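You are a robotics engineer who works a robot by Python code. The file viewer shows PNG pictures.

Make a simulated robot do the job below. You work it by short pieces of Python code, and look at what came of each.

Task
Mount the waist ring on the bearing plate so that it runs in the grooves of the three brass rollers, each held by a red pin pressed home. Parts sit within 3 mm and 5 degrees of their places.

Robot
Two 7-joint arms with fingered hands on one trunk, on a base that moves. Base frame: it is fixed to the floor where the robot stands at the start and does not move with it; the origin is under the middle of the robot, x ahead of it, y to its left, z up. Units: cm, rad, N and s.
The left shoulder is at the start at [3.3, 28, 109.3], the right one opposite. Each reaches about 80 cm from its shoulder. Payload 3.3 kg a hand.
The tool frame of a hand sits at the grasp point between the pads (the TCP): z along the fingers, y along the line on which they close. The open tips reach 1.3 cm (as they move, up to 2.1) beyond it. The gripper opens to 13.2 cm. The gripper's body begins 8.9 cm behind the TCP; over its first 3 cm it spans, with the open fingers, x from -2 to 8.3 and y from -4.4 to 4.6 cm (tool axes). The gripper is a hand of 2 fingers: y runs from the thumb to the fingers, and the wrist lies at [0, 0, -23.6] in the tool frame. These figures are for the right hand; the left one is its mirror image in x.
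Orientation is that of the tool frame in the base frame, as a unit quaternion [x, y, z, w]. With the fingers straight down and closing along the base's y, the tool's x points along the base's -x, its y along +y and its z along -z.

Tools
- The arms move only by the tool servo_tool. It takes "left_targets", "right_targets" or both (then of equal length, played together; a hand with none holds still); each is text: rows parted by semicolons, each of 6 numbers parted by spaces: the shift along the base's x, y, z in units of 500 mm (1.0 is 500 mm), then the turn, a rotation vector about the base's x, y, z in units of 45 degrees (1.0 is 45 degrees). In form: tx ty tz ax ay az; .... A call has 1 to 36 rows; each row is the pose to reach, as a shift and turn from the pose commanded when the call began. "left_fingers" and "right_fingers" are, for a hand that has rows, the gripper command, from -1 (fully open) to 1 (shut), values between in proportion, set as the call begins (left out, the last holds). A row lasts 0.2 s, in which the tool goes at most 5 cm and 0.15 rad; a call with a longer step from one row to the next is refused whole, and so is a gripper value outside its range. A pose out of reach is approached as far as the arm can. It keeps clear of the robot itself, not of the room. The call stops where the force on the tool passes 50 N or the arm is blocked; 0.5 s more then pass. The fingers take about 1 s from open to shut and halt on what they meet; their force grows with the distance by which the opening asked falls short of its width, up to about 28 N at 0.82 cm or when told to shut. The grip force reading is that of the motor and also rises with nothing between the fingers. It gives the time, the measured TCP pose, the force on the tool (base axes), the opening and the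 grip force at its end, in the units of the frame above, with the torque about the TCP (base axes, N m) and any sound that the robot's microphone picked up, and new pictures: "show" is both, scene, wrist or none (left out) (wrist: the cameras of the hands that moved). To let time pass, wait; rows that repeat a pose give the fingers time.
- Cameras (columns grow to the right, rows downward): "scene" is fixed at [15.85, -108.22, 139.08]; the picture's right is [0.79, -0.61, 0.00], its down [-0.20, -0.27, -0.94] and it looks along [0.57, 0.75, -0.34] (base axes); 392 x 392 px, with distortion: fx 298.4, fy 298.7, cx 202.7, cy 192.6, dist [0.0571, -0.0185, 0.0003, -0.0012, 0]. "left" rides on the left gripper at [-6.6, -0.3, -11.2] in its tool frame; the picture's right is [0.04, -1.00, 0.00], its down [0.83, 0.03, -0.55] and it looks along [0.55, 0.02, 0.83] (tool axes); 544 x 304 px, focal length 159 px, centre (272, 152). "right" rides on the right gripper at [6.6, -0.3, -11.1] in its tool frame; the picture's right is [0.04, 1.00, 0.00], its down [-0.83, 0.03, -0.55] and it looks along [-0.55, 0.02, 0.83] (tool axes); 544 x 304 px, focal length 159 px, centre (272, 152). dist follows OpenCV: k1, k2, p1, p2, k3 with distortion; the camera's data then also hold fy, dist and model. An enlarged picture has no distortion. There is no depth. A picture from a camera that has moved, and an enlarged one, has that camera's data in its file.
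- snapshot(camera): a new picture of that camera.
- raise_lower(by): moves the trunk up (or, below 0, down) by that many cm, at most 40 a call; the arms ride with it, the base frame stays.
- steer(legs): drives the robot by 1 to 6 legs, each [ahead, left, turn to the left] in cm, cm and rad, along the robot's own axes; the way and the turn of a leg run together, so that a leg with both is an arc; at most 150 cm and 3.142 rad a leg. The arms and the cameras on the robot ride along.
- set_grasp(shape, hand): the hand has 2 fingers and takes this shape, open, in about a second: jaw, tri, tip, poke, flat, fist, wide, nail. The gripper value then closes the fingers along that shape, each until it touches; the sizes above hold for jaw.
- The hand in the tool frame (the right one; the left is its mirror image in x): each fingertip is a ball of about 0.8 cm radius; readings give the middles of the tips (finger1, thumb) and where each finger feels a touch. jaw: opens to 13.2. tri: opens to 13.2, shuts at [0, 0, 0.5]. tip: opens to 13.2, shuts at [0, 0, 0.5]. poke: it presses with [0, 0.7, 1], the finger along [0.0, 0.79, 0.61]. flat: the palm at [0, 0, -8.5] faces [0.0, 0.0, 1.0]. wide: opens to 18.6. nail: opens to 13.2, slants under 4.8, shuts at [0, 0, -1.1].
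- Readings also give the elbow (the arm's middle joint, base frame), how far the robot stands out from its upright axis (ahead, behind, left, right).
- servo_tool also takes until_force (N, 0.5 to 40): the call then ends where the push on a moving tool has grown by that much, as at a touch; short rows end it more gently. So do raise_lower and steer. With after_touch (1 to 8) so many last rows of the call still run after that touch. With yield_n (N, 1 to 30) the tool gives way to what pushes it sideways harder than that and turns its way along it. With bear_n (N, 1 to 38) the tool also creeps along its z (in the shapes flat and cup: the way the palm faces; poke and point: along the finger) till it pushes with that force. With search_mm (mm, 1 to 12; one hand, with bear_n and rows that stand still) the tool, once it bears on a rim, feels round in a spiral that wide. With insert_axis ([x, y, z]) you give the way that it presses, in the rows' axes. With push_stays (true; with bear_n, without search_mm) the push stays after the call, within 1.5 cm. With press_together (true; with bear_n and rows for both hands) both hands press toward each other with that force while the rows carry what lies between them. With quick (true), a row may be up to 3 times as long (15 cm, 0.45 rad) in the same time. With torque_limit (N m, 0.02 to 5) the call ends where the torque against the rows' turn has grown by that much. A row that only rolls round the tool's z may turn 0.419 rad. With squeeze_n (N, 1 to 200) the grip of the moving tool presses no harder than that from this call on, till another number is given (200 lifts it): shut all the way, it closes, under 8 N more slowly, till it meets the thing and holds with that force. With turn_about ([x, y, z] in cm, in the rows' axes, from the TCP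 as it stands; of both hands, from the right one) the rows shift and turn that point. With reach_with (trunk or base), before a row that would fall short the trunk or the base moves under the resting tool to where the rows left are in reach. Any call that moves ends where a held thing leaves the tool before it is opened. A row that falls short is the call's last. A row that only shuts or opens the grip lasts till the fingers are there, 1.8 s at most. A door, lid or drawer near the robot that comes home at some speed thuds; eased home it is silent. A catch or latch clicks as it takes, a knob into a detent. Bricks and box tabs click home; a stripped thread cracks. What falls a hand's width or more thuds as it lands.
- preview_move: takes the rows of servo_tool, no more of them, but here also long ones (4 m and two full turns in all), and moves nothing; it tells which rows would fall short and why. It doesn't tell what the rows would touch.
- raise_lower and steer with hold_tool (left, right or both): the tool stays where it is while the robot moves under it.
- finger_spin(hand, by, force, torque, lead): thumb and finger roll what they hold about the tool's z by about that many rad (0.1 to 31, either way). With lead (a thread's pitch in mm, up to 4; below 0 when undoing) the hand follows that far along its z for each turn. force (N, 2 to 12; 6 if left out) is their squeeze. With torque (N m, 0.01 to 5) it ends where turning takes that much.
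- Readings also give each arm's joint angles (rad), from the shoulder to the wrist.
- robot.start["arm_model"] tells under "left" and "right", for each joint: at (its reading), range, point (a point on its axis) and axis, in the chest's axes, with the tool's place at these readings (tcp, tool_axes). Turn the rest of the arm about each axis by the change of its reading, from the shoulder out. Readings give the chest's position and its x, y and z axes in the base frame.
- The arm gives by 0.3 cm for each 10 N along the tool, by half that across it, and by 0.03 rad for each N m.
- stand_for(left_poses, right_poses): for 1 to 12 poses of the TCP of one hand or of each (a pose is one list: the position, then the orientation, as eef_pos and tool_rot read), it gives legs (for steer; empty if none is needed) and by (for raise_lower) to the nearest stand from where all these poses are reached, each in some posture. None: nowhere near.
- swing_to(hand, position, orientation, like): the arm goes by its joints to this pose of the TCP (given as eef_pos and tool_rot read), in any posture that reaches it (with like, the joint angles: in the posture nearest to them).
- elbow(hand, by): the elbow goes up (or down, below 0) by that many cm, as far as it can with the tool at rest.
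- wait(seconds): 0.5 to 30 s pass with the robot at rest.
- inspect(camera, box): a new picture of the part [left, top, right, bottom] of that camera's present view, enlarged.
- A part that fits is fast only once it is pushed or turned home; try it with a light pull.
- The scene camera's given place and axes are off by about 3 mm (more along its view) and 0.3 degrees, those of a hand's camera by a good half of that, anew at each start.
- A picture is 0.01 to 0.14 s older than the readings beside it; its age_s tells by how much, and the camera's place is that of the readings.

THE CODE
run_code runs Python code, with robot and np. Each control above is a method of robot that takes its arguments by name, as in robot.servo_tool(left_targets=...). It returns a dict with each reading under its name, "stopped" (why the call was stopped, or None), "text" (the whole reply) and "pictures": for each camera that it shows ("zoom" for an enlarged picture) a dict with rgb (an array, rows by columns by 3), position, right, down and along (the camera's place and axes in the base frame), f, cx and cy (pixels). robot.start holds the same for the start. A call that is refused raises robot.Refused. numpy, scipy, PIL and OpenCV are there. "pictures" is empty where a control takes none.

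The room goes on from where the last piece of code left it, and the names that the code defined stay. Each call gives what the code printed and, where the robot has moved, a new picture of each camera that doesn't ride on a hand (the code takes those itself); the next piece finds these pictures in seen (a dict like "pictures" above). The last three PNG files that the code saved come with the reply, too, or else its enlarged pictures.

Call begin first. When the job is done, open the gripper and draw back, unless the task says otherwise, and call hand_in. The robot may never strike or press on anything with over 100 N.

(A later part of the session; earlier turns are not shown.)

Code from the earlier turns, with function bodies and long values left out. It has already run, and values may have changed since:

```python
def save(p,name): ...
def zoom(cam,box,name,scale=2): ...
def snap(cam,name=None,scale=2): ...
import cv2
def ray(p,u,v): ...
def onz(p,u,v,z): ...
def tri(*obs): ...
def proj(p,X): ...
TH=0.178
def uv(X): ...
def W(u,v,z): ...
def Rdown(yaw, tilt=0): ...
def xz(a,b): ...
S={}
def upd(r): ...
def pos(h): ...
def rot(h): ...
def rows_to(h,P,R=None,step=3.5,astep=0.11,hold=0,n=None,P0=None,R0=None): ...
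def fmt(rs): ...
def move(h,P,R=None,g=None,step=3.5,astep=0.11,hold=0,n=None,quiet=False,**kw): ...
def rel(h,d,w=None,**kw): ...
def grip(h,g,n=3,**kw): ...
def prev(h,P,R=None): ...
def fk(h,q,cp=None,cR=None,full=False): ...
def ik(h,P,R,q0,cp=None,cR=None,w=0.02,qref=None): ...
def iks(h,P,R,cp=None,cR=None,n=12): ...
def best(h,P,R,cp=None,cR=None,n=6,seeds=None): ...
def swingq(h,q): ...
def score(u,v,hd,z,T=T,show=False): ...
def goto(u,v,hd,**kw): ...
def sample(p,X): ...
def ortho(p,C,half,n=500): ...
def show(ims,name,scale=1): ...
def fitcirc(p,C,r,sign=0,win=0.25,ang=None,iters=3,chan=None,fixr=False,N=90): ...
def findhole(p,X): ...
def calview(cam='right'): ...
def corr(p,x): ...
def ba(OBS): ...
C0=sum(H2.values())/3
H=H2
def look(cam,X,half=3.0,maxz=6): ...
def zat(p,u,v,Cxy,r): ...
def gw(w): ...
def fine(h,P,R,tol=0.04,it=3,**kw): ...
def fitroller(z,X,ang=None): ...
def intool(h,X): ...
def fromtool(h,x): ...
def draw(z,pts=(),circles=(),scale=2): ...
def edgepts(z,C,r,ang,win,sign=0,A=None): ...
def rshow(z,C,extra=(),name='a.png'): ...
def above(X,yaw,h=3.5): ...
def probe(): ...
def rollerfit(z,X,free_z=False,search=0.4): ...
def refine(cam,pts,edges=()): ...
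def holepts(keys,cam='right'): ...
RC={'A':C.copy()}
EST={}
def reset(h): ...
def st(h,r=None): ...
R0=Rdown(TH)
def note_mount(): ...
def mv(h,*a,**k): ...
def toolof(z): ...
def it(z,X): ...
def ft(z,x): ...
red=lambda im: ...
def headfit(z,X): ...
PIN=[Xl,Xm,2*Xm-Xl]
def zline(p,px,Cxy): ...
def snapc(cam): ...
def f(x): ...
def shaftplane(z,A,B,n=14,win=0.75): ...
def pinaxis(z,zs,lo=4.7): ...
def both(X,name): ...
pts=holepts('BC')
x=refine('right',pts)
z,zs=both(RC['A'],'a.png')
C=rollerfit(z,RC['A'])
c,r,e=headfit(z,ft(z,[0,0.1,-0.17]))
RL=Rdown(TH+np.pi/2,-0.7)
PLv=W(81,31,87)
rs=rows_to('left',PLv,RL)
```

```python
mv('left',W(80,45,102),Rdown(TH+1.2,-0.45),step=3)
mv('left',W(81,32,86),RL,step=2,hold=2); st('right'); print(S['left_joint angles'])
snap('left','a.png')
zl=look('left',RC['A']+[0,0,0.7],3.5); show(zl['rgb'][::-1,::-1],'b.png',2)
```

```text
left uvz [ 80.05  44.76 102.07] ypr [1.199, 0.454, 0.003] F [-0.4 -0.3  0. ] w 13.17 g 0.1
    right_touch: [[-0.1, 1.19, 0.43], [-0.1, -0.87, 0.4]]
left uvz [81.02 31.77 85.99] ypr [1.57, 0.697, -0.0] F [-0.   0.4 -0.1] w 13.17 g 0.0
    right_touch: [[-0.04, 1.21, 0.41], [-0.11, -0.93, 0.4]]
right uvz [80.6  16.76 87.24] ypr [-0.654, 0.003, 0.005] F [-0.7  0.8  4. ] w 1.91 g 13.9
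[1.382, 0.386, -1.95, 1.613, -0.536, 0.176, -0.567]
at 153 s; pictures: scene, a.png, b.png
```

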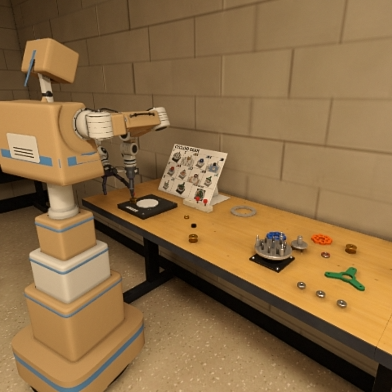

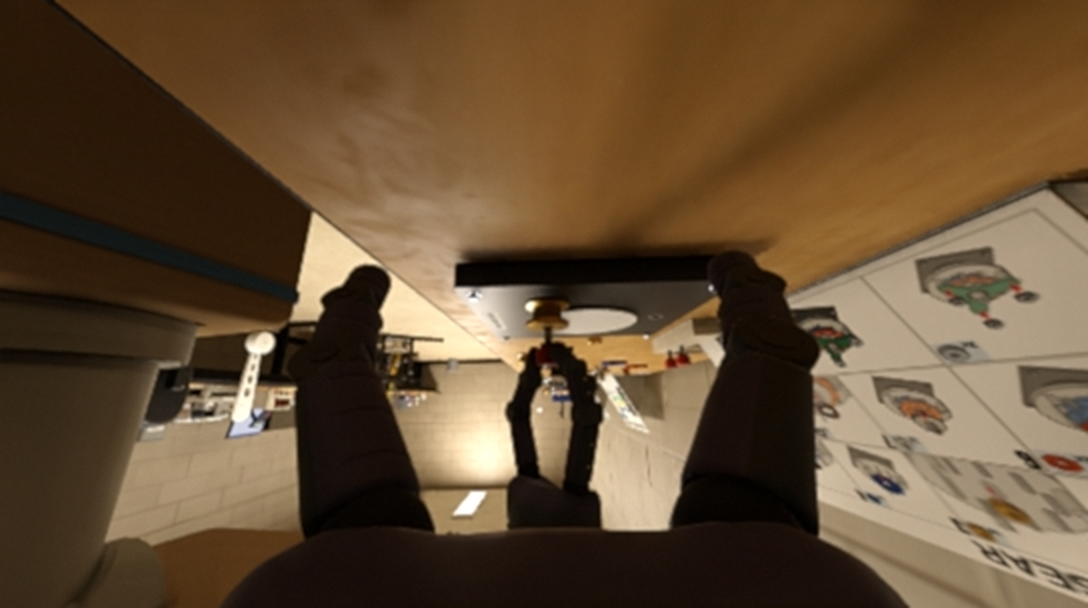

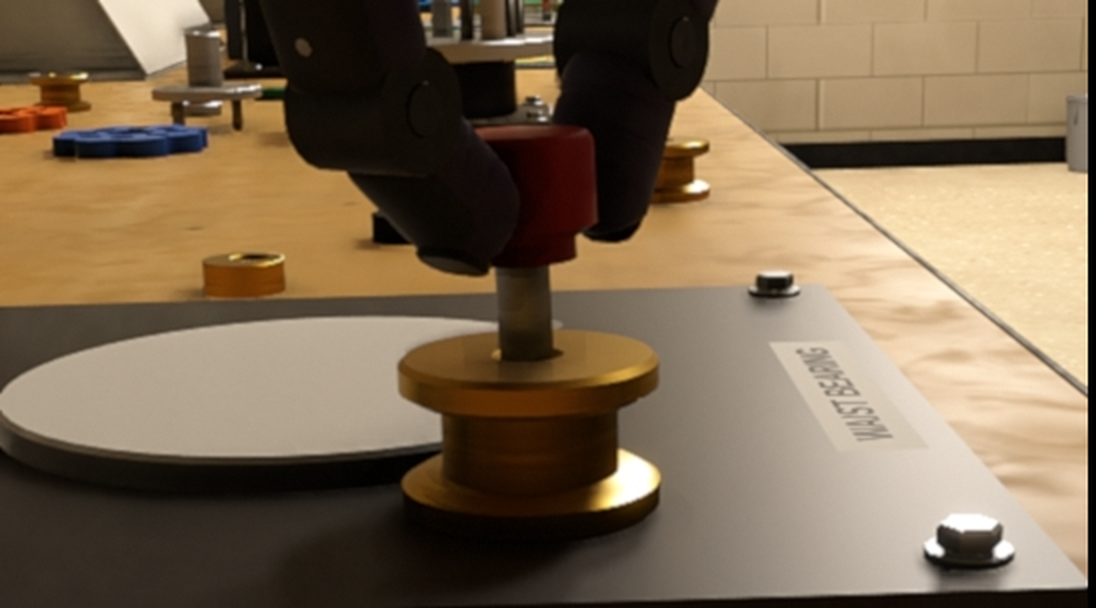

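```python
def wig(d):
    mv('right',d=d,n=2,hold=3,filt=False,quiet=True)
    zl=look('left',RC['A']+[0,0,0.7],3.5)
    return zl,uv(np.array(S['right_contact_force']))
def shift(za,zb,box):
    a=cv2.cvtColor(za['rgb'],cv2.COLOR_RGB2GRAY).astype(np.float32); b=cv2.cvtColor(zb['rgb'],cv2.COLOR_RGB2GRAY).astype(np.float32)
    l,t,r,bt=box; m=np.zeros(a.shape,np.uint8); m[t:bt,l:r]=255
    w=np.array([[1,0,l],[0,1,t]],np.float32)
    cc,w=cv2.findTransformECC(a[t:bt,l:r].copy(),b,w,cv2.MOTION_TRANSLATION,(3,100,1e-5),None,3)
    return np.array([w[0,2]-l,w[1,2]-t])
z0,f=wig([0,0,0.06]); print('F',f)
def rep(z1,f):
    sr=shift(z0,z1,(205,35,350,100)); sb=shift(z0,z1,(25,12,95,55)); sh=shift(z0,z1,(235,180,300,250))
    print('F',f.round(1),'roller px',(sr-sb).round(1),'head px',(sh-sb).round(1))
for d in ([0.15,0,0],[-0.15,0,0],[-0.15,0,0],[0.15,0,0],[0,0.15,0],[0,-0.15,0],[0,-0.15,0],[0,0.15,0]):
    z1_,f=wig(d); print(d,end=' '); rep(z1_,f)
show(z1_['rgb'][::-1,::-1],'a.png',2)
```

```text
F [-0.73  1.05  1.9 ]
[0.15, 0, 0] F [-2.1  1.1  0.6] roller px [0.2 0.4] head px [2.2 0.1]
[-0.15, 0, 0] F [0.5 0.8 0.7] roller px [-0. -0.] head px [0.1 0.4]
[-0.15, 0, 0] F [0.9 1.6 1. ] roller px [-0.1 -0.1] head px [-2.6  0.3]
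[0.15, 0, 0] F [-0.6  0.6  0.5] roller px [-0.3 -0.2] head px [-0.9  0.5]
[0, 0.15, 0] F [ 0.5 -0.6  1.7] roller px [-0. -0.] head px [-1.   0.5]
[0, -0.15, 0] F [0.3 0.6 0.4] roller px [-0.  -0.1] head px [-2.5  0.5]
[0, -0.15, 0] F [-0.6  1.8  0.6] roller px [-0.3 -0.2] head px [-2.   0.8]
[0, 0.15, 0] F [1.  0.2 0.1] roller px [-0.1 -0.1] head px [-2.3  1. ]
at 163 s; pictures: scene, a.png
```

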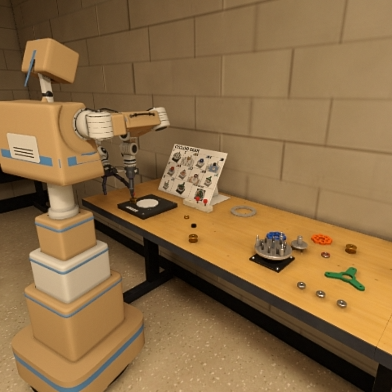

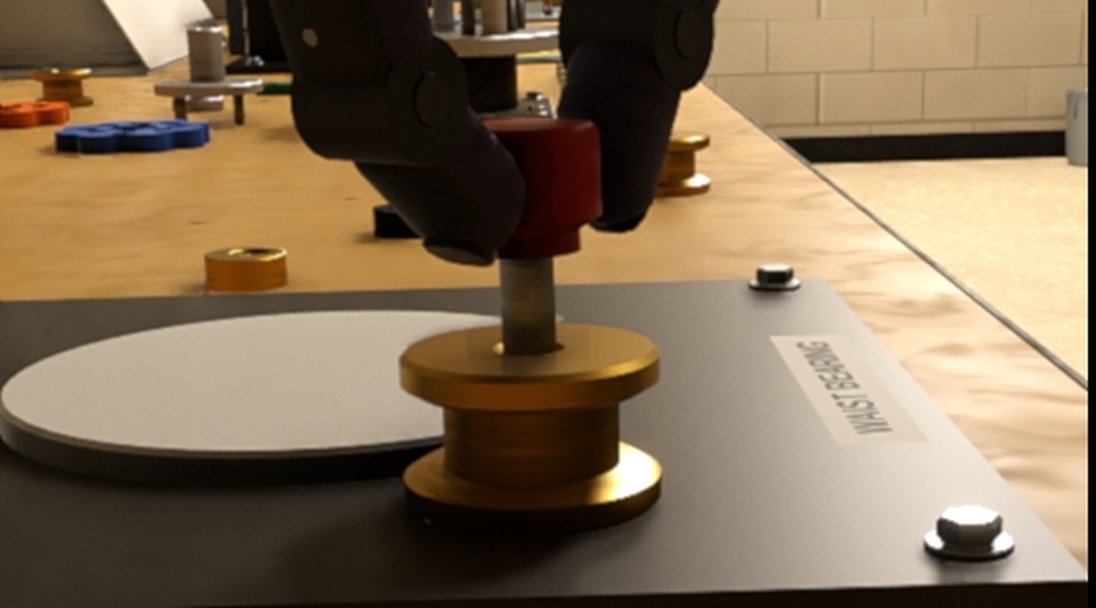

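```python
for i in range(3): mv('right',d=[0,0,0.15],n=1,hold=2,filt=False,quiet=True); print(uv(np.array(S['right_contact_force'])))
mv('right',d=[0,0,2.3],step=0.3,hold=2)
zl=look('left',RC['A']+[0,0,1.8],4); show(zl['rgb'][::-1,::-1],'a.png',2)
zl2=look('left',RC['A']+[0,0,0.5],1); show(zl2['rgb'][::-1,::-1],'b.png',2)
pts=holepts('BC'); x=refine('right',pts); print(len(pts),x.round(4).tolist())
z=corr(look('right',RC['A'],2.8),x); C=rollerfit(z,RC['A']-[0,0,0.1]); print(uv(C-H['A']))
C=rollerfit(z,RC['A']-[0,0,0.1],True); print(uv(C-H['A']))
zp=corr(look('right',C0+[0,0,0.6],7),x); show(zp,'c.png',2)
```

```text
[ 0.25 -0.86 -0.9 ]
[-0.01  0.51 -4.9 ]
[ 0.38 -0.17 -3.6 ]
right uvz [80.51 16.85 89.96] ypr [-0.654, 0.004, 0.001] F [ 0.8  0.2 -0.4] w 1.87 g 13.8
    right_touch: [[0.02, 1.23, 0.5], [-0.11, -0.98, 0.41]]
hole B not seen 0.2589644193649292 0.031110267950330783
1 [-0.0461, 0.0188, -0.0025, -0.0002, -0.0005, 0.0001]
[ 0.07 -0.04  2.2 ]
[ 0.05 -0.02  2.28]
at 168 s; pictures: scene, a.png, b.png, c.png
```

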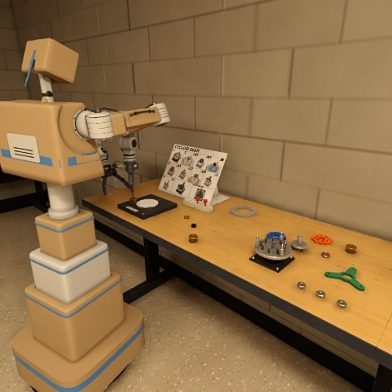

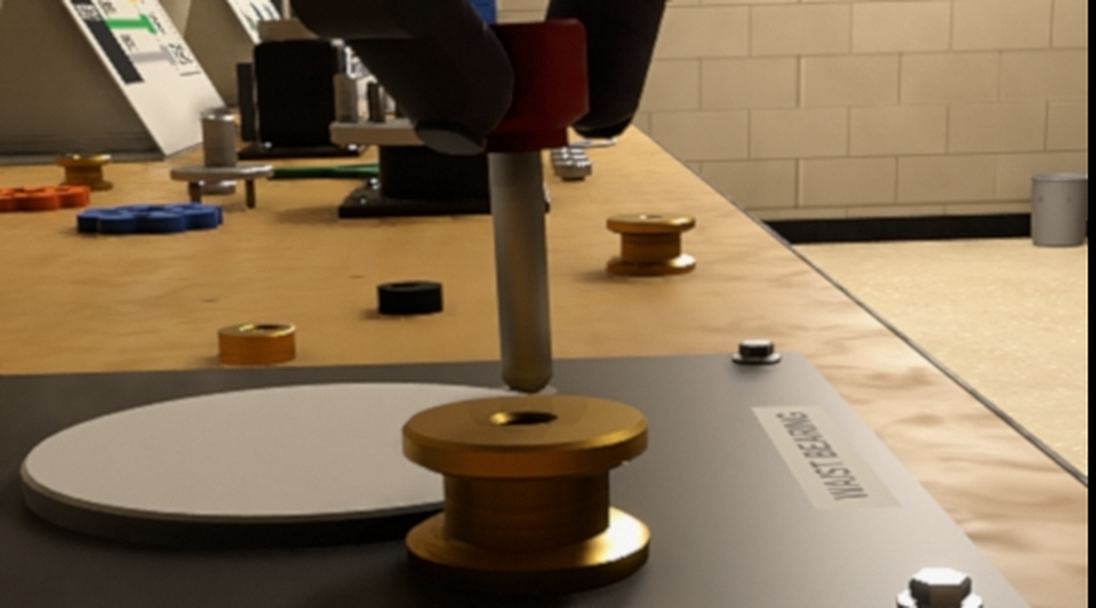

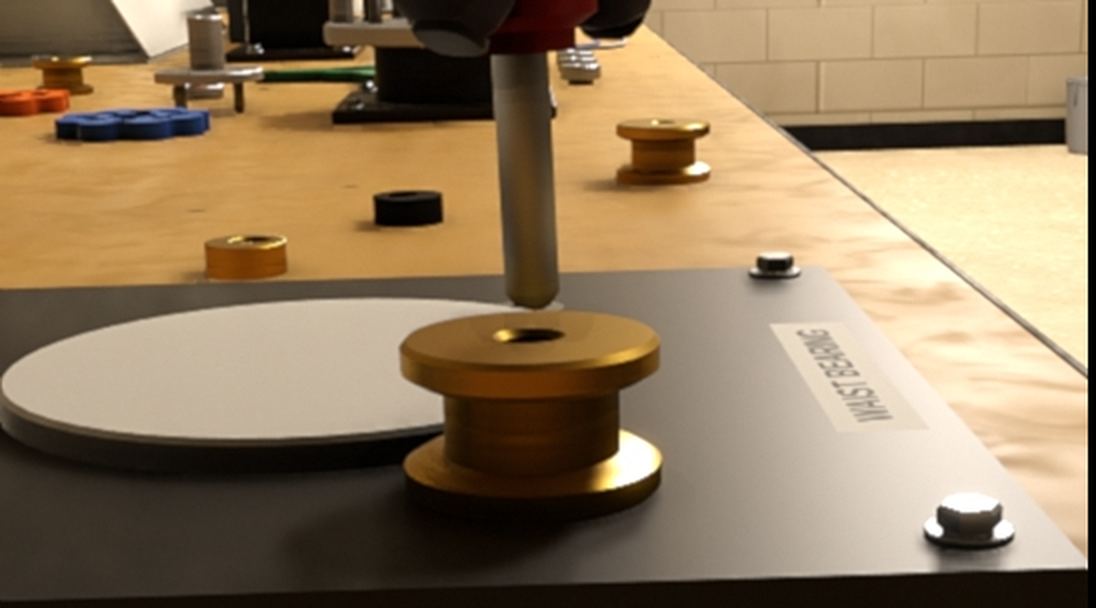

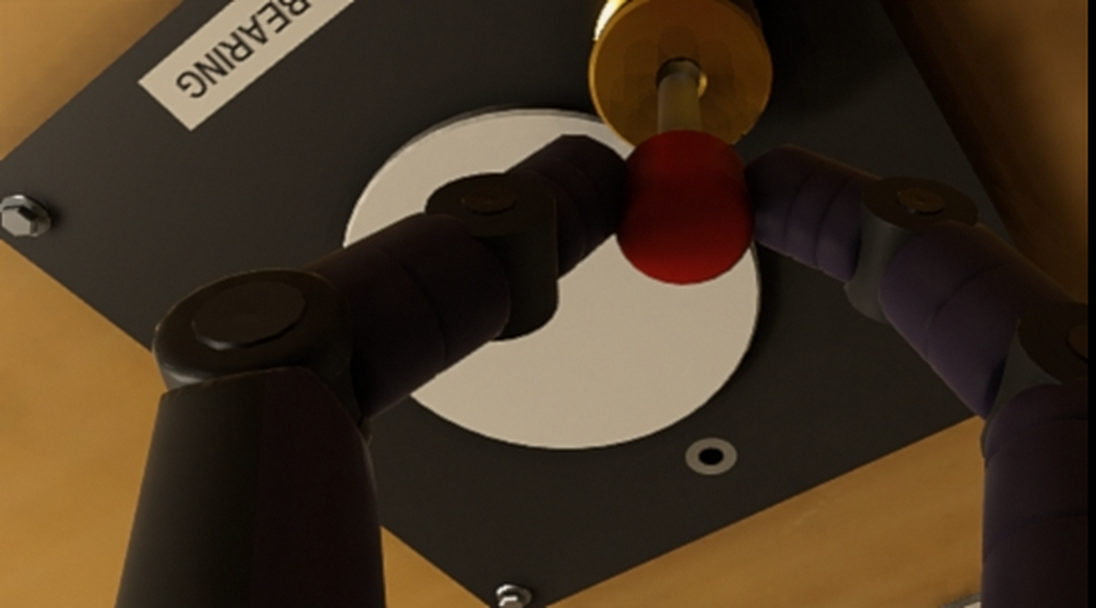

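```python
mv('right',d=[0.05,0,0],n=1,filt=False,squeeze_n=25,g=1,hold=3)
r=mv('right',d=[0,0,-2.3],step=0.12,filt=False,until_force=4)
if not r['stopped']:
    r=mv('right',d=[0,0,-1.6],step=0.08,filt=False,until_force=20)
r=upd(robot.wait(seconds=0.5)); st('right',r)
zl=look('left',RC['A']+[0,0,0.7],3.5); show(zl['rgb'][::-1,::-1],'a.png',2)
```

```text
right uvz [80.5  16.85 89.94] ypr [-0.654, 0.004, 0.001] F [ 0.1 -0.3 -1.1] w 1.85 g 25.0
    right_touch: [[-0.1, 1.18, 0.39], [-0.05, -0.99, 0.36]]
right uvz [80.71 16.85 88.04] ypr [-0.654, 0.004, 0.001] F [-0.4  1.3 -2.5] w 1.85 g 25.0
    right_touch: [[-0.14, 1.21, 0.41], [-0.07, -0.85, 0.36]]
    stopped in row 20 (right hand): the force on the tool changed by as much as was asked; the commanded pose now lies on the row's line, as far along as the tool got
right uvz [80.71 16.85 88.04] ypr [-0.654, 0.003, 0.003] F [-0.2 -0.5 -3.1] w 1.85 g 25.5
    right_touch: [[-0.06, 1.12, 0.44], [-0.14, -1.03, 0.38]]
at 173 s; pictures: scene, a.png
```

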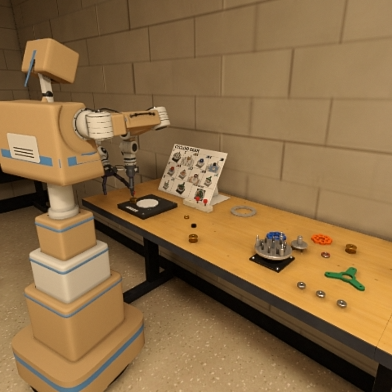

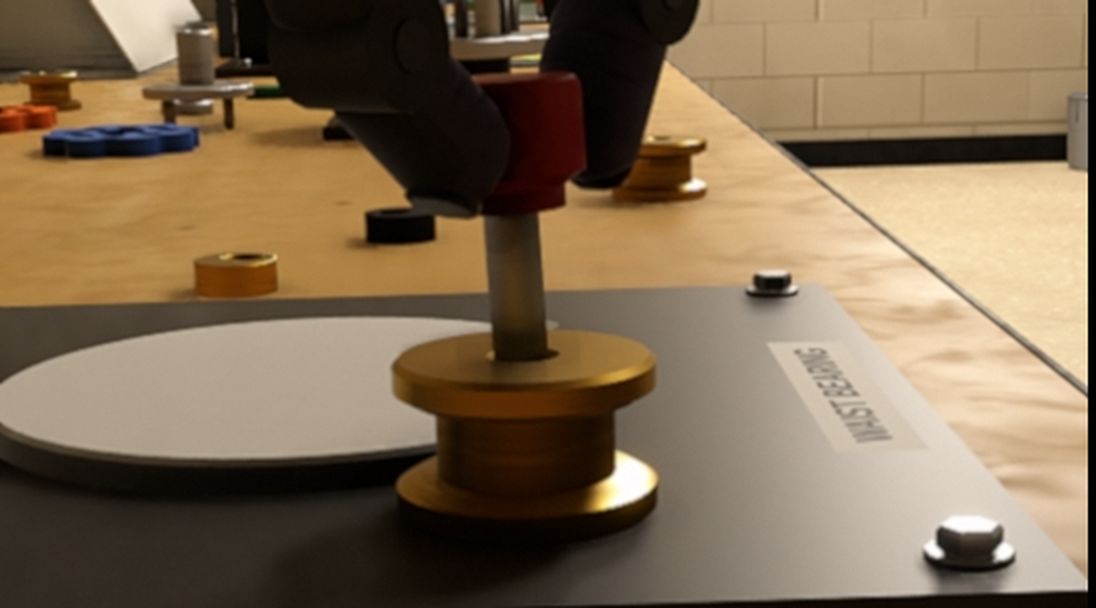

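```python
mv('right',d=[-0.06,-0.02,-0.05],n=1,filt=False,squeeze_n=6,g=1,hold=3)
r=grip('right',gw(3.2),n=5)
zl=look('left',RC['A']+[0,0,0.7],3.5); show(zl['rgb'][::-1,::-1],'a.png',2)
z=look('right',RC['A']+[0,0,1],2.8); show(z,'b.png',2)
```

```text
right uvz [80.53 16.78 88.29] ypr [-0.652, 0.005, 0.003] F [-0.   1.5  0.1] w 1.77 g 6.4
    right_touch: [[-0.08, 1.12, 0.39], [-0.08, -0.96, 0.56]]
right uvz [80.53 16.76 88.29] ypr [-0.652, 0.005, 0.003] F [-0.1  0.3  0. ] w 3.12 g 0.1
at 176 s; pictures: scene, a.png, b.png
```

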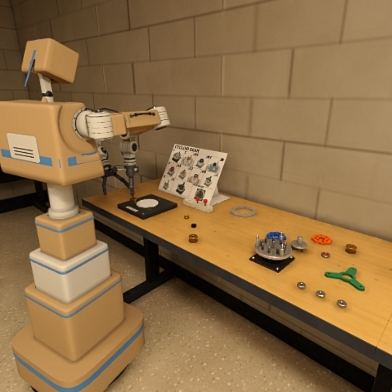

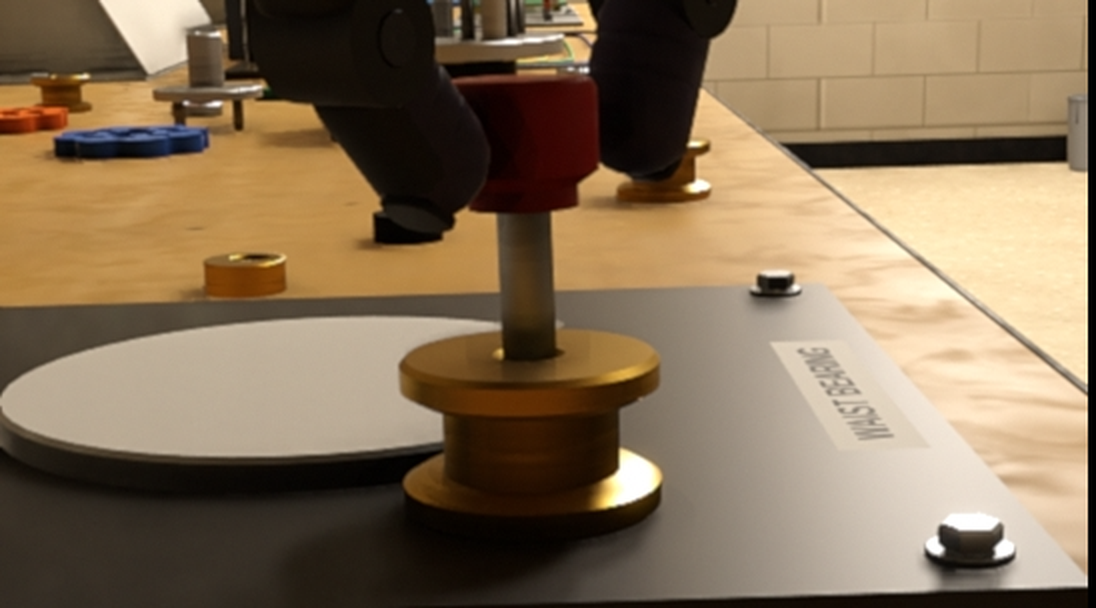

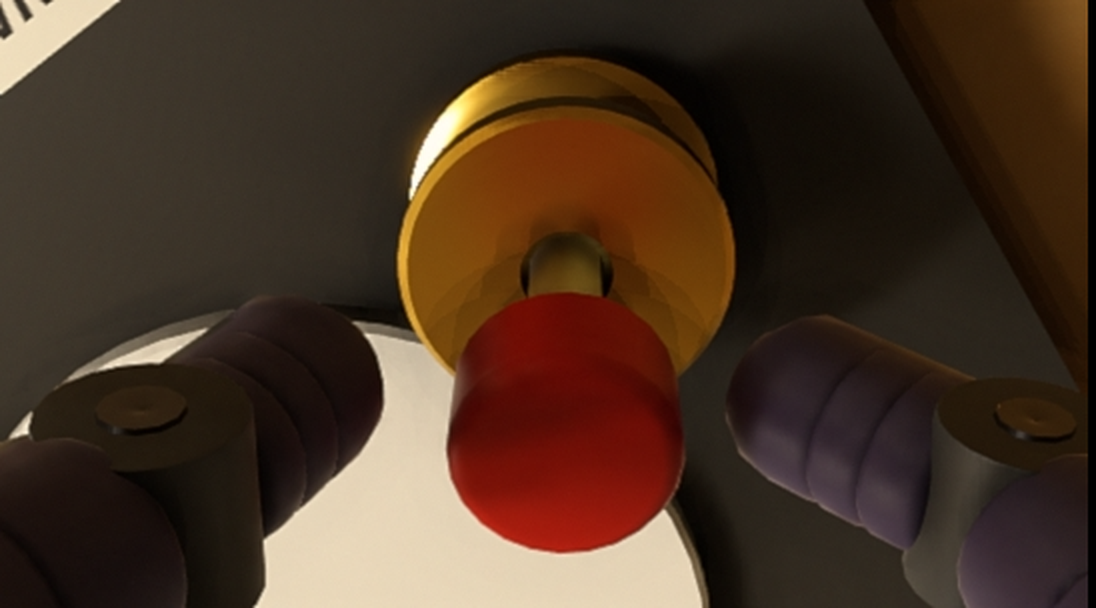

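```python
c,r,e=headfit(z,ft(z,[0,0,-0.05])); print('head',it(z,c),r,e,uv(c-H['A']))
mv('right',d=[0,0,2.4],step=0.8)
r=grip('right',1,n=6,squeeze_n=25); print(S['right_fingertips'])
mv('right',np.r_[H['A'][:2],EST['right'][0][2]],n=2)
r=mv('right',d=[0,0,-1.4],step=0.1,until_force=3,filt=False)
zl=look('left',RC['A']+[0,0,1.8],4); show(zl['rgb'][::-1,::-1],'a.png',2)
```

```text
head [-0.2   0.1  -0.05] 1.0684801574811076 0.003970863603453778 [ 0.04 -0.08  6.19]
right uvz [80.44 16.72 90.54] ypr [-0.654, 0.003, 0.003] F [0.3 0.5 0.3] w 3.12 g 0.1
right uvz [80.43 16.71 90.51] ypr [-0.652, 0.004, 0.001] F [-0.1  0.1 -0.1] w 0.0 g 25.1
[[0.01, 0.52, 0.56], [0.03, -0.58, 0.36]]
right uvz [80.75 16.85 90.51] ypr [-0.654, 0.004, 0.001] F [-1.1 -0.2  0.8] w 0.0 g 25.2
right uvz [80.82 16.84 89.86] ypr [-0.652, 0.004, 0.001] F [-0.3 -0.2  1.2] w 0.0 g 24.8
    stopped in row 10 (right hand): the force on the tool changed by as much as was asked; the commanded pose now lies on the row's line, as far along as the tool got
at 183 s; pictures: scene, a.png
```

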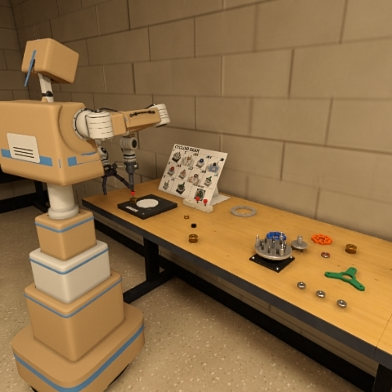

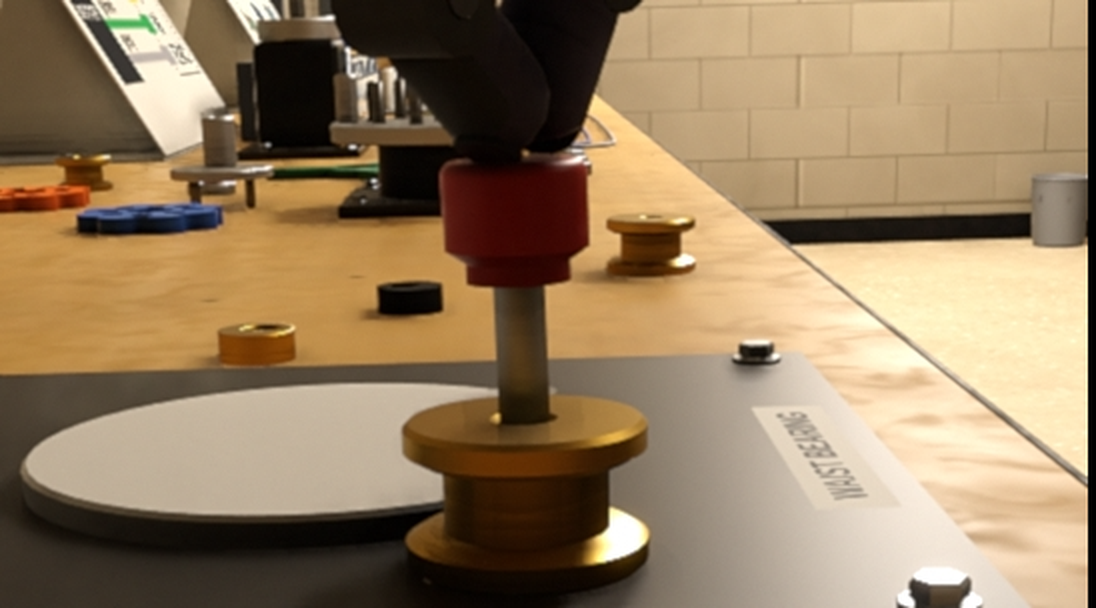

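```python
r=mv('right',d=[0,0,-2.6],step=0.08,until_force=22,filt=False)
r=upd(robot.wait(seconds=0.5)); st('right',r); print(S['right_fingertips'])
zl=look('left',RC['A']+[0,0,1.0],3.5); show(zl['rgb'][::-1,::-1],'a.png',2)
```

```text
right uvz [80.68 17.04 87.7 ] ypr [-0.654, 0.003, 0.003] F [ 0.9  1.1 10.8] w 0.0 g 24.8
    heard: snap
right uvz [80.68 17.04 87.7 ] ypr [-0.654, 0.003, 0.003] F [ 0.1 -0.  11.6] w 0.0 g 25.0
[[-0.03, 0.39, 0.51], [0.03, -0.58, 0.36]]
at 191 s; pictures: scene, a.png
```

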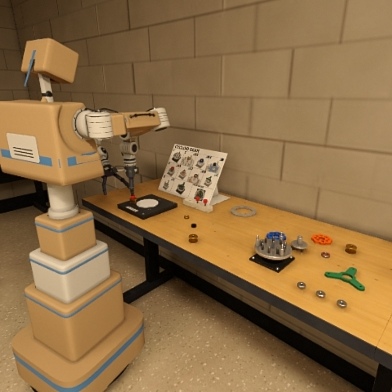

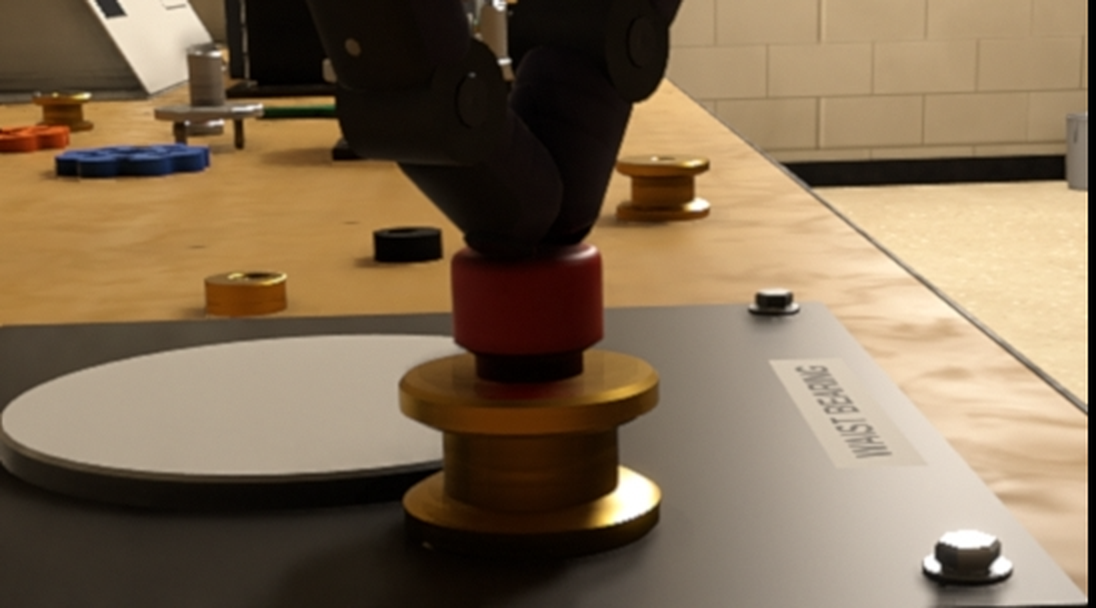

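```python
r=mv('right',d=[0,0,-0.5],step=0.06,until_force=10,filt=False)
zl1=look('left',RC['A']+[0,0,1.0],3.5)
mv('right',d=[0,0,4],step=1)
zl=look('left',RC['A']+[0,0,1.0],3.5); show([zl1['rgb'][::-1,::-1][:,150:400],zl['rgb'][::-1,::-1][:,150:400]],'a.png',2)
R1=W(74.3,-32.8,82.3)
mv('right',W(78,-10,93),R0,g=gw(5.6))
mv('right',np.r_[R1[:2],86],R0,hold=2); print(S['right_joint angles'])
z=look('right',R1,3); C=rollerfit(z,R1,search=0.9); print(uv(C),it(z,C)); rshow(z,C,name='b.png')
```

```text
right uvz [80.83 16.9  87.74] ypr [-0.652, 0.002, 0.001] F [1.3 0.4 2.2] w 0.0 g 25.1
    stopped in row 8 (right hand): the force on the tool changed by as much as was asked; the commanded pose now lies on the row's line, as far along as the tool got
right uvz [80.72 16.92 91.68] ypr [-0.652, 0.004, -0.001] F [-0.1 -1.   0.3] w 0.0 g 25.1
right uvz [ 78.06 -10.01  92.85] ypr [-0.002, 0.0, 0.0] F [ 0.1 -0.3  0.2] w 5.57 g 0.1
right uvz [ 74.23 -32.93  86.04] ypr [-0.002, -0.0, 0.002] F [-0.8 -0.5 -0.7] w 5.57 g 0.0
[1.595, 1.861, -2.0, 1.752, -1.157, -0.075, 0.08]
[ 74.47 -32.97  82.3 ] [-0.19 -0.21  3.72]
at 199 s; pictures: scene, a.png, b.png
```

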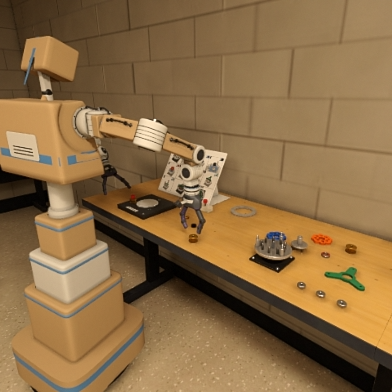

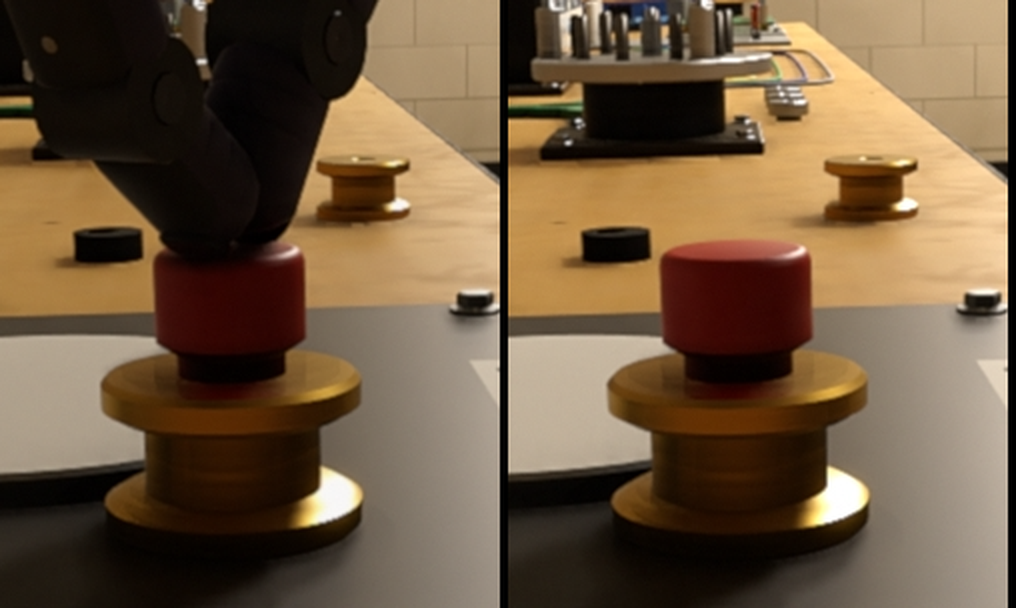

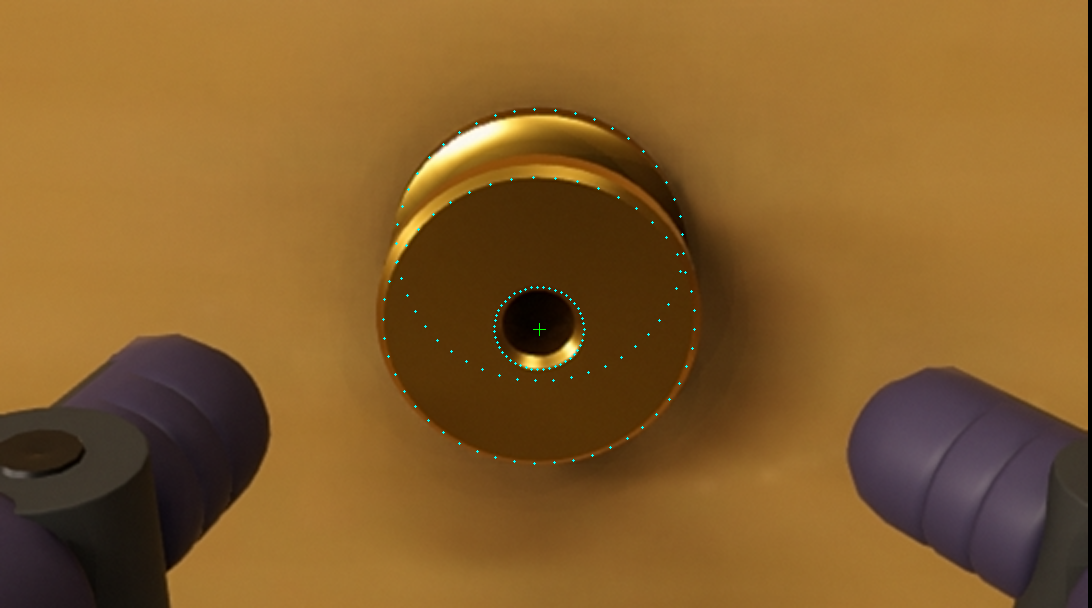

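```python
def servo_to(z,X,want,**kw):
    """shift the hand so that X (seen in z) comes to lie at 'want' in the tool frame"""
    d=np.array(X)-ft(z,want); return mv('right',EST['right'][0]+d,filt=False,**kw)
def pick_roller(z,C):
    servo_to(z,C,[-0.05,0.08,-0.5],step=0.8,until_force=4)
    z=look('right',C,3); C=rollerfit(z,C); t=it(z,C); print('in tool',t)
    if abs(t[0]+0.05)>0.1 or abs(t[1]-0.08)>0.15: servo_to(z,C,[-0.05,0.08,t[2]],n=2)
    grip('right',1,n=6,squeeze_n=10)
    mv('right',d=[0,0,3],step=0.8,hold=2)
    z=look('right',fromtool('right',[0,0,0]),3); C=rollerfit(z,ft(z,[0,0.2,-0.6]),True); print('held',it(z,C)); rshow(z,C)
    return it(z,C)
off=pick_roller(z,C)
```

```text
right uvz [ 74.35 -33.09  81.68] ypr [-0.002, 0.0, 0.0] F [-0.2  0.2  0.6] w 5.57 g 0.0
in tool [ 0.    0.13 -0.57]
right uvz [ 74.35 -33.09  81.66] ypr [-0.002, -0.002, -0.0] F [-0.3 -0.  -0.2] w 2.62 g 10.6
    right_touch: [[-0.08, 2.05, 0.24], [-0.01, -1.6, -0.17]]
right uvz [ 74.43 -33.12  84.75] ypr [-0.002, -0.002, -0.0] F [ 0.2  0.7 -2.4] w 2.62 g 10.1
    right_touch: [[0.03, 2.12, 0.19], [-0.04, -1.58, -0.18]]
held [-0.1   0.31 -0.52]
at 205 s; pictures: scene, a.png
```

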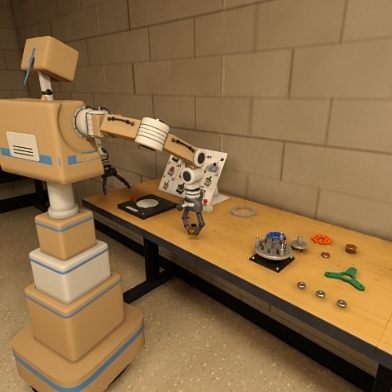

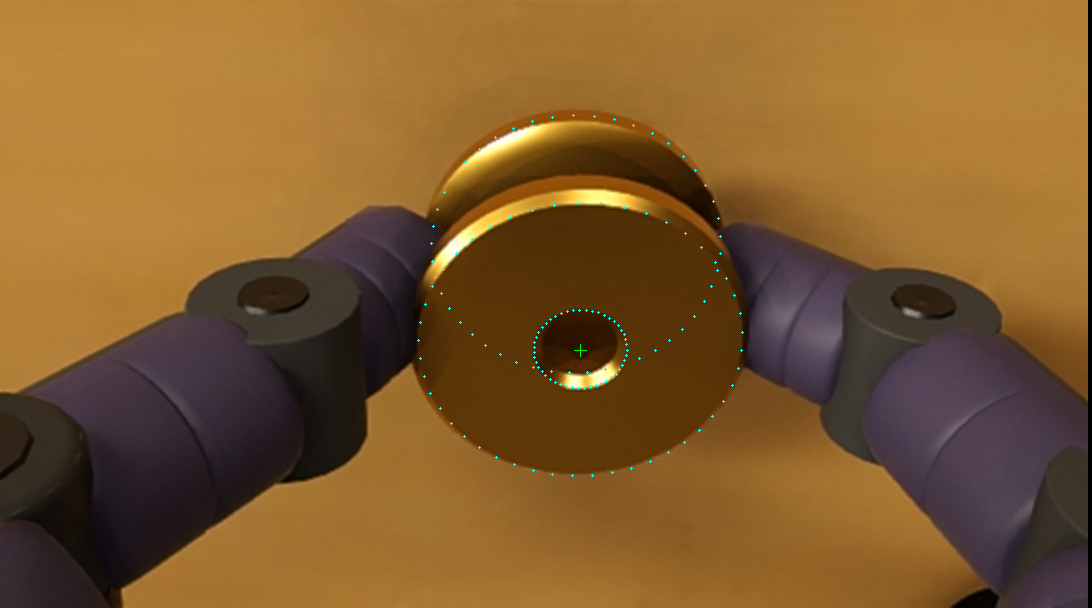

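```python
YB=0.75; RB=Rdown(TH+YB)
mv('right',W(77,-15,90),Rdown(TH+0.3))
P=H['B']+[0,0,2.25]-RB.apply(off)
mv('right',P+[0,0,5.5],RB,hold=2)
snap('right','a.png')
pts=holepts('C'); x=refine('right',pts); print(x.round(4).tolist())
mv('right',P+[0,0,0.5],RB,step=1,hold=2)
pts=holepts('C'); x=refine('right',pts); print(x.round(4).tolist())
z=corr(look('right',fromtool('right',[0,0,0]),3),x); C=rollerfit(z,ft(z,off),True); print(it(z,C),'err',uv(C-H['B'])); rshow(z,C,[H['B']],'b.png')
zl=look('left',H['B']+[0,0,2],3.5); show(zl['rgb'][::-1,::-1],'c.png',2)
```

```text
right uvz [ 76.9  -14.99  89.89] ypr [0.298, 0.001, 0.002] F [-0.5 -0.2 -1.6] w 2.59 g 9.8
    right_touch: [[0.0, 2.07, 0.3], [-0.01, -1.57, -0.04]]
right uvz [80.75  2.96 89.44] ypr [0.748, -0.004, 0.003] F [-0.7  0.1 -1.4] w 2.58 g 10.0
    right_touch: [[0.05, 1.98, 0.36], [-0.03, -1.64, -0.06]]
[-0.0481, -0.0444, 0.0038, 0.0005, -0.0005, 0.0002]
right uvz [80.64  2.75 84.36] ypr [0.748, -0.004, 0.003] F [0.2 1.  0.2] w 2.58 g 9.8
    right_touch: [[-0.03, 1.98, 0.26], [-0.03, -1.56, -0.07]]
[0.013, -0.0097, 0.0059, 0.0001, 0.0001, -0.0]
[-0.13  0.32 -0.54] err [-0.04 -0.02  2.82]
at 211 s; pictures: scene, a.png, b.png, c.png
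```

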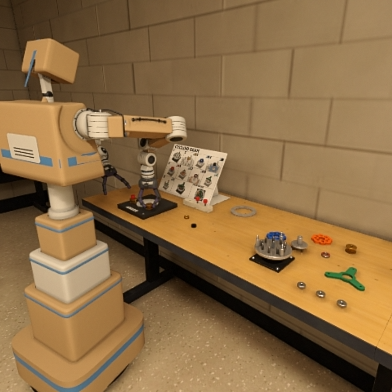

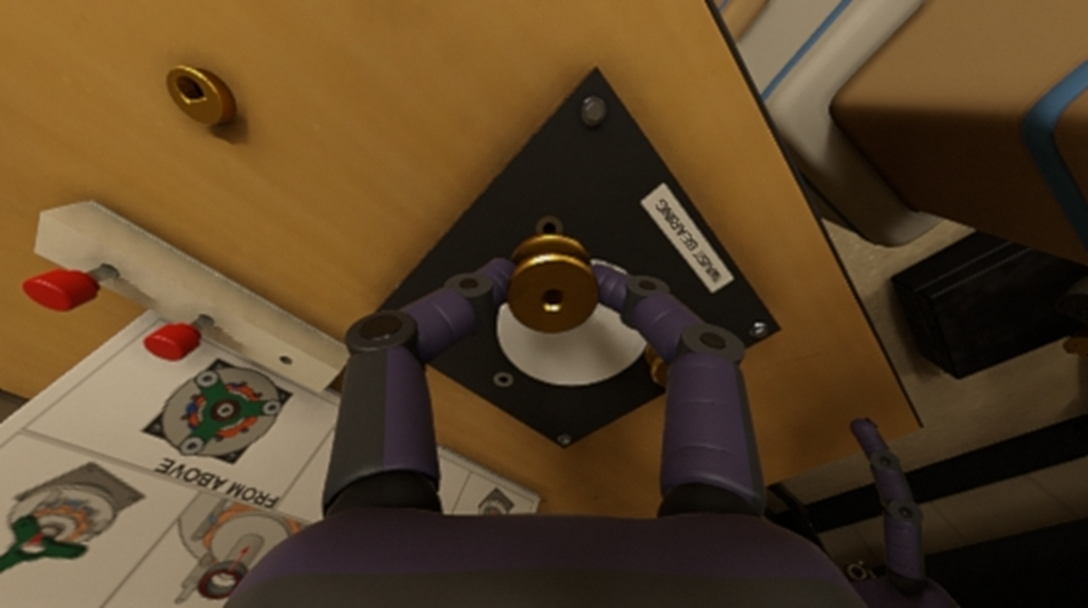

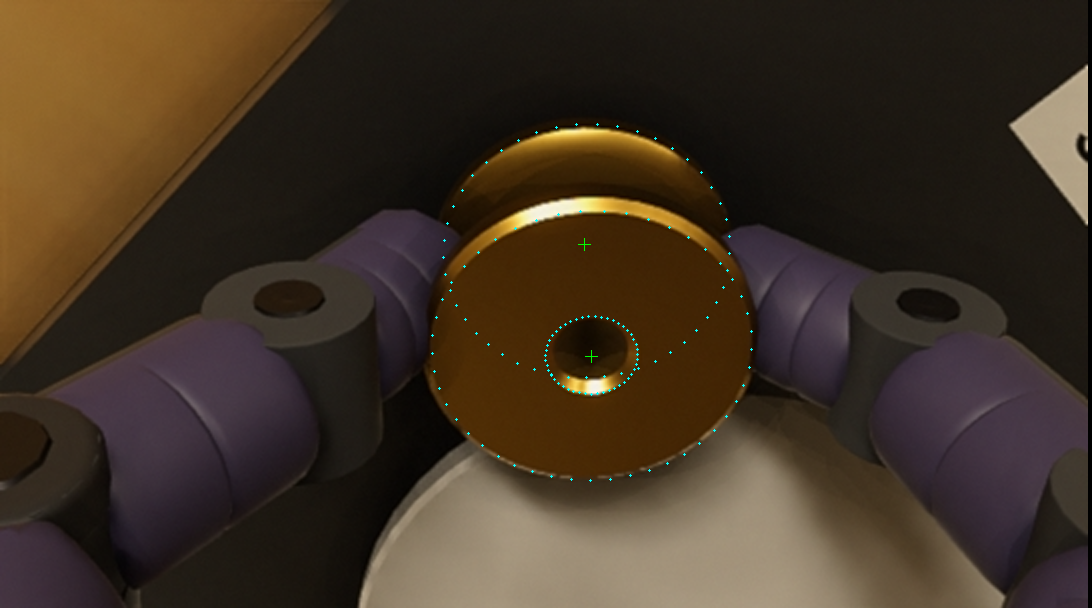

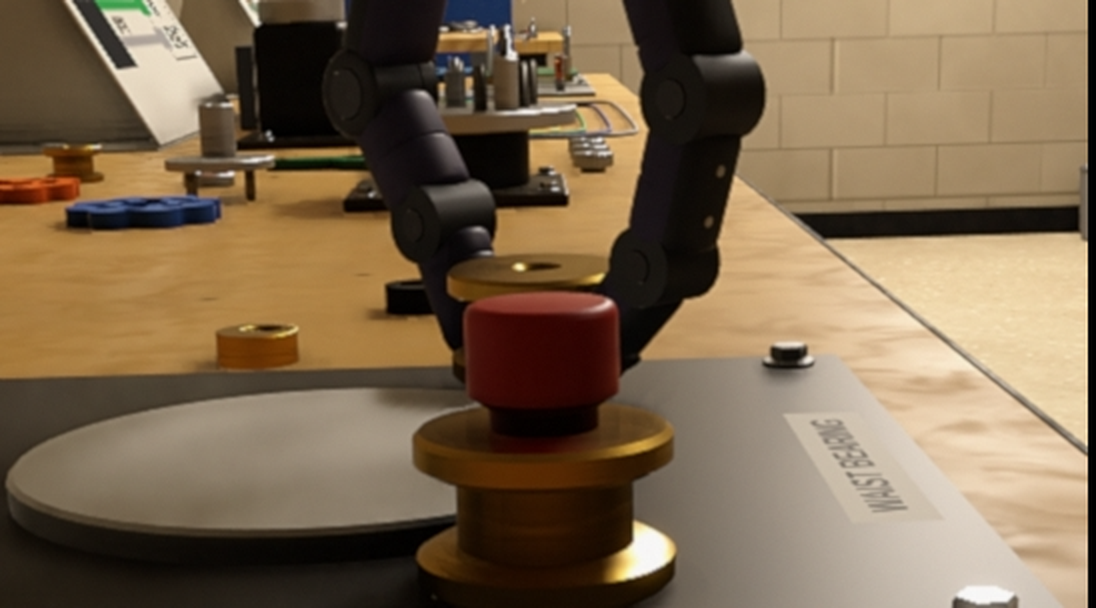

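```python
mv('right',d=[0.04+0.03,0.02+0.03,0],n=1,filt=False,quiet=True)
mv('right',d=[0,0,-0.9],step=0.08,until_force=4,filt=False)
x=refine('right',holepts('C')); z=corr(look('right',fromtool('right',[0,0,0]),3),x); C=rollerfit(z,H['B']+[0,0,2.28]); print(it(z,C),'err',uv(C-H['B']))
grip('right',gw(3.1),n=4); grip('right',gw(5.0),n=4)
mv('right',d=[0,0,3.5],step=1)
def borecheck(k,yaw,refs):
    P,R=above(H[k]+[0,0,2.28],yaw,4); mv('right',P,R,g=gw(9),hold=4)
    x=refine('right',holepts(refs)) if refs else np.zeros(6)
    z=corr(look('right',H[k]+[0,0,2.28],2.3),x); C=rollerfit(z,H[k]+[0,0,2.28]); print('err',uv(C-H[k]),'cam',uv(z['position']-C))
    o=ortho(z,H[k],0.8,400); show([draw(z,[C,H[k]],[(C,1.8),(C,.52)],1),o,np.clip(o.astype(float)*6,0,255).astype(np.uint8)],'a.png'); return C
RC['B']=borecheck('B',0.3,'C')
```

```text
right uvz [80.84  2.91 83.88] ypr [0.748, -0.004, 0.003] F [-0.4  0.5 -0.4] w 2.59 g 10.1
    right_touch: [[-0.07, 1.99, 0.54], [0.0, -1.58, -0.01]]
    stopped in row 10 (right hand): the force on the tool changed by as much as was asked; the commanded pose now lies on the row's line, as far along as the tool got
[-0.13  0.31 -0.51] err [ 0.07 -0.05  2.28]
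right uvz [80.89  2.94 83.84] ypr [0.748, -0.004, 0.003] F [ 0.3 -0.7  0.9] w 3.06 g 0.0
    right_touch: [[-0.07, 2.08, 0.79], [0.02, -1.56, -0.1]]
right uvz [80.89  2.94 83.83] ypr [0.748, -0.004, 0.003] F [0.3 0.1 0.6] w 5.13 g 0.0
right uvz [80.76  3.11 87.39] ypr [0.748, -0.005, 0.002] F [ 1.1 -0.1 -0.2] w 5.13 g 0.0
right uvz [86.75  5.4  88.26] ypr [0.305, 0.002, -0.001] F [ 0.5  0.6 -0.7] w 8.7 g 0.0
err [ 0.12 -0.07  2.28] cam [-0.31 -0.12 15.24]
at 220 s; pictures: scene, a.png
```

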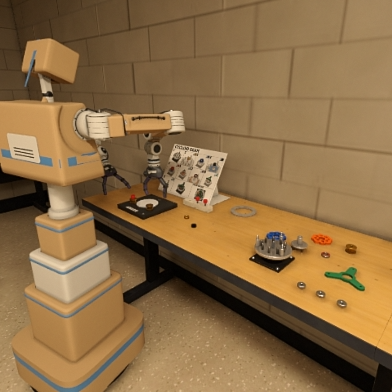

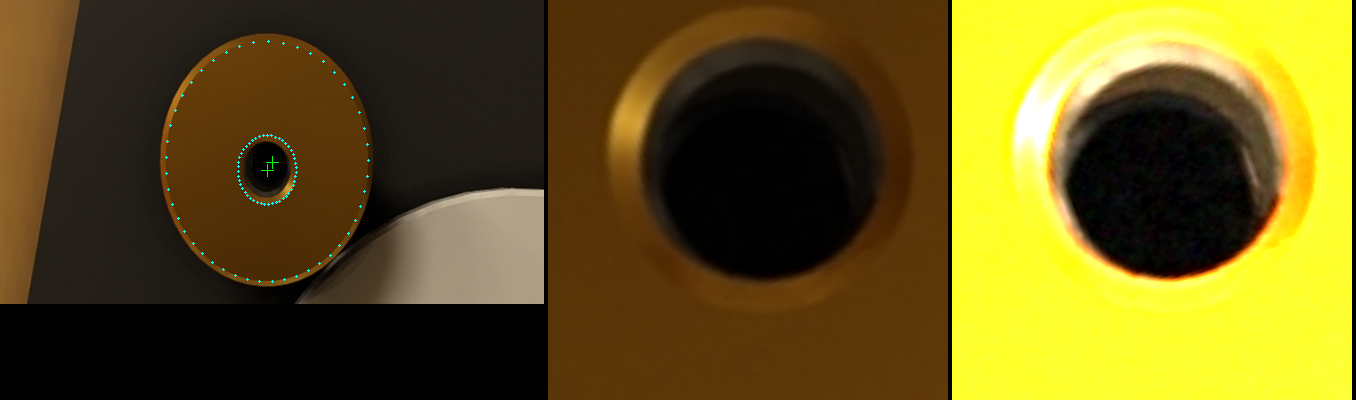

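```python
def pick_pin(X):
    mv('right',X+W(-6,0,7),R0,g=gw(3.2))
    mv('right',X+[0,0,2.5],R0,step=2,hold=2)
    z=look('right',X,2.5); c,r,e=headfit(z,X); print('pin',uv(c),r,e,it(z,c))
    servo_to(z,c,[-0.03,0.14,-0.17],step=0.6,until_force=4)
    z=look('right',X,2.5); c,r,e=headfit(z,X); t=it(z,c); print('in tool',t)
    if np.abs(t[:2]-[-0.03,0.14]).max()>0.06:
        servo_to(z,c,[-0.03,0.14,t[2]],n=2); z=look('right',X,2.5); c,r,e=headfit(z,X); t=it(z,c); print('in tool',t)
    grip('right',1,n=6,squeeze_n=14)
    z=look('right',X,2.5); c,r,e=headfit(z,ft(z,t)); print('held',it(z,c))
    mv('right',d=[0,0,4.0],step=0.5,until_force=12)
    z=look('right',fromtool('right',[0,0,2]),3); zs=look('scene',fromtool('right',[0,0,1]),6)
    show([z['rgb'],zs['rgb']],'a.png',1.3)
pick_pin(PIN[1])
```

```text
right uvz [96.34 -9.07 92.56] ypr [0.006, 0.006, 0.001] F [-0.3  0.7  0. ] w 3.15 g 0.1
right uvz [102.33  -9.11  88.17] ypr [-0.002, 0.006, 0.001] F [ 0.2  0.3 -0.1] w 3.19 g 0.1
pin [102.37  -9.11  85.65] 1.0651006383656125 0.004874951720515108 [-0.09 -0.04  2.42]
right uvz [102.36  -9.37  85.5 ] ypr [-0.002, 0.006, 0.001] F [ 0.7 -0.1  0.5] w 3.19 g 0.1
in tool [ 0.09  0.17 -0.27]
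right uvz [102.18  -9.32  85.54] ypr [-0.002, 0.006, 0.001] F [ 0.6  0.1 -0.3] w 3.19 g 0.0
in tool [-0.13  0.11 -0.21]
right uvz [102.19  -9.32  85.53] ypr [-0.002, 0.006, 0.001] F [ 0.6 -0.3 -0.1] w 1.8 g 13.9
    right_touch: [[-0.07, 1.13, 0.52], [-0.12, -0.99, 0.45]]
held [-0.21  0.05 -0.21]
right uvz [102.12  -9.3   89.5 ] ypr [-0.002, 0.006, 0.001] F [ 0.8 -0.3 -0.7] w 1.8 g 14.0
    right_touch: [[-0.18, 1.14, 0.54], [-0.08, -1.0, 0.4]]
at 230 s; pictures: scene, a.png
```

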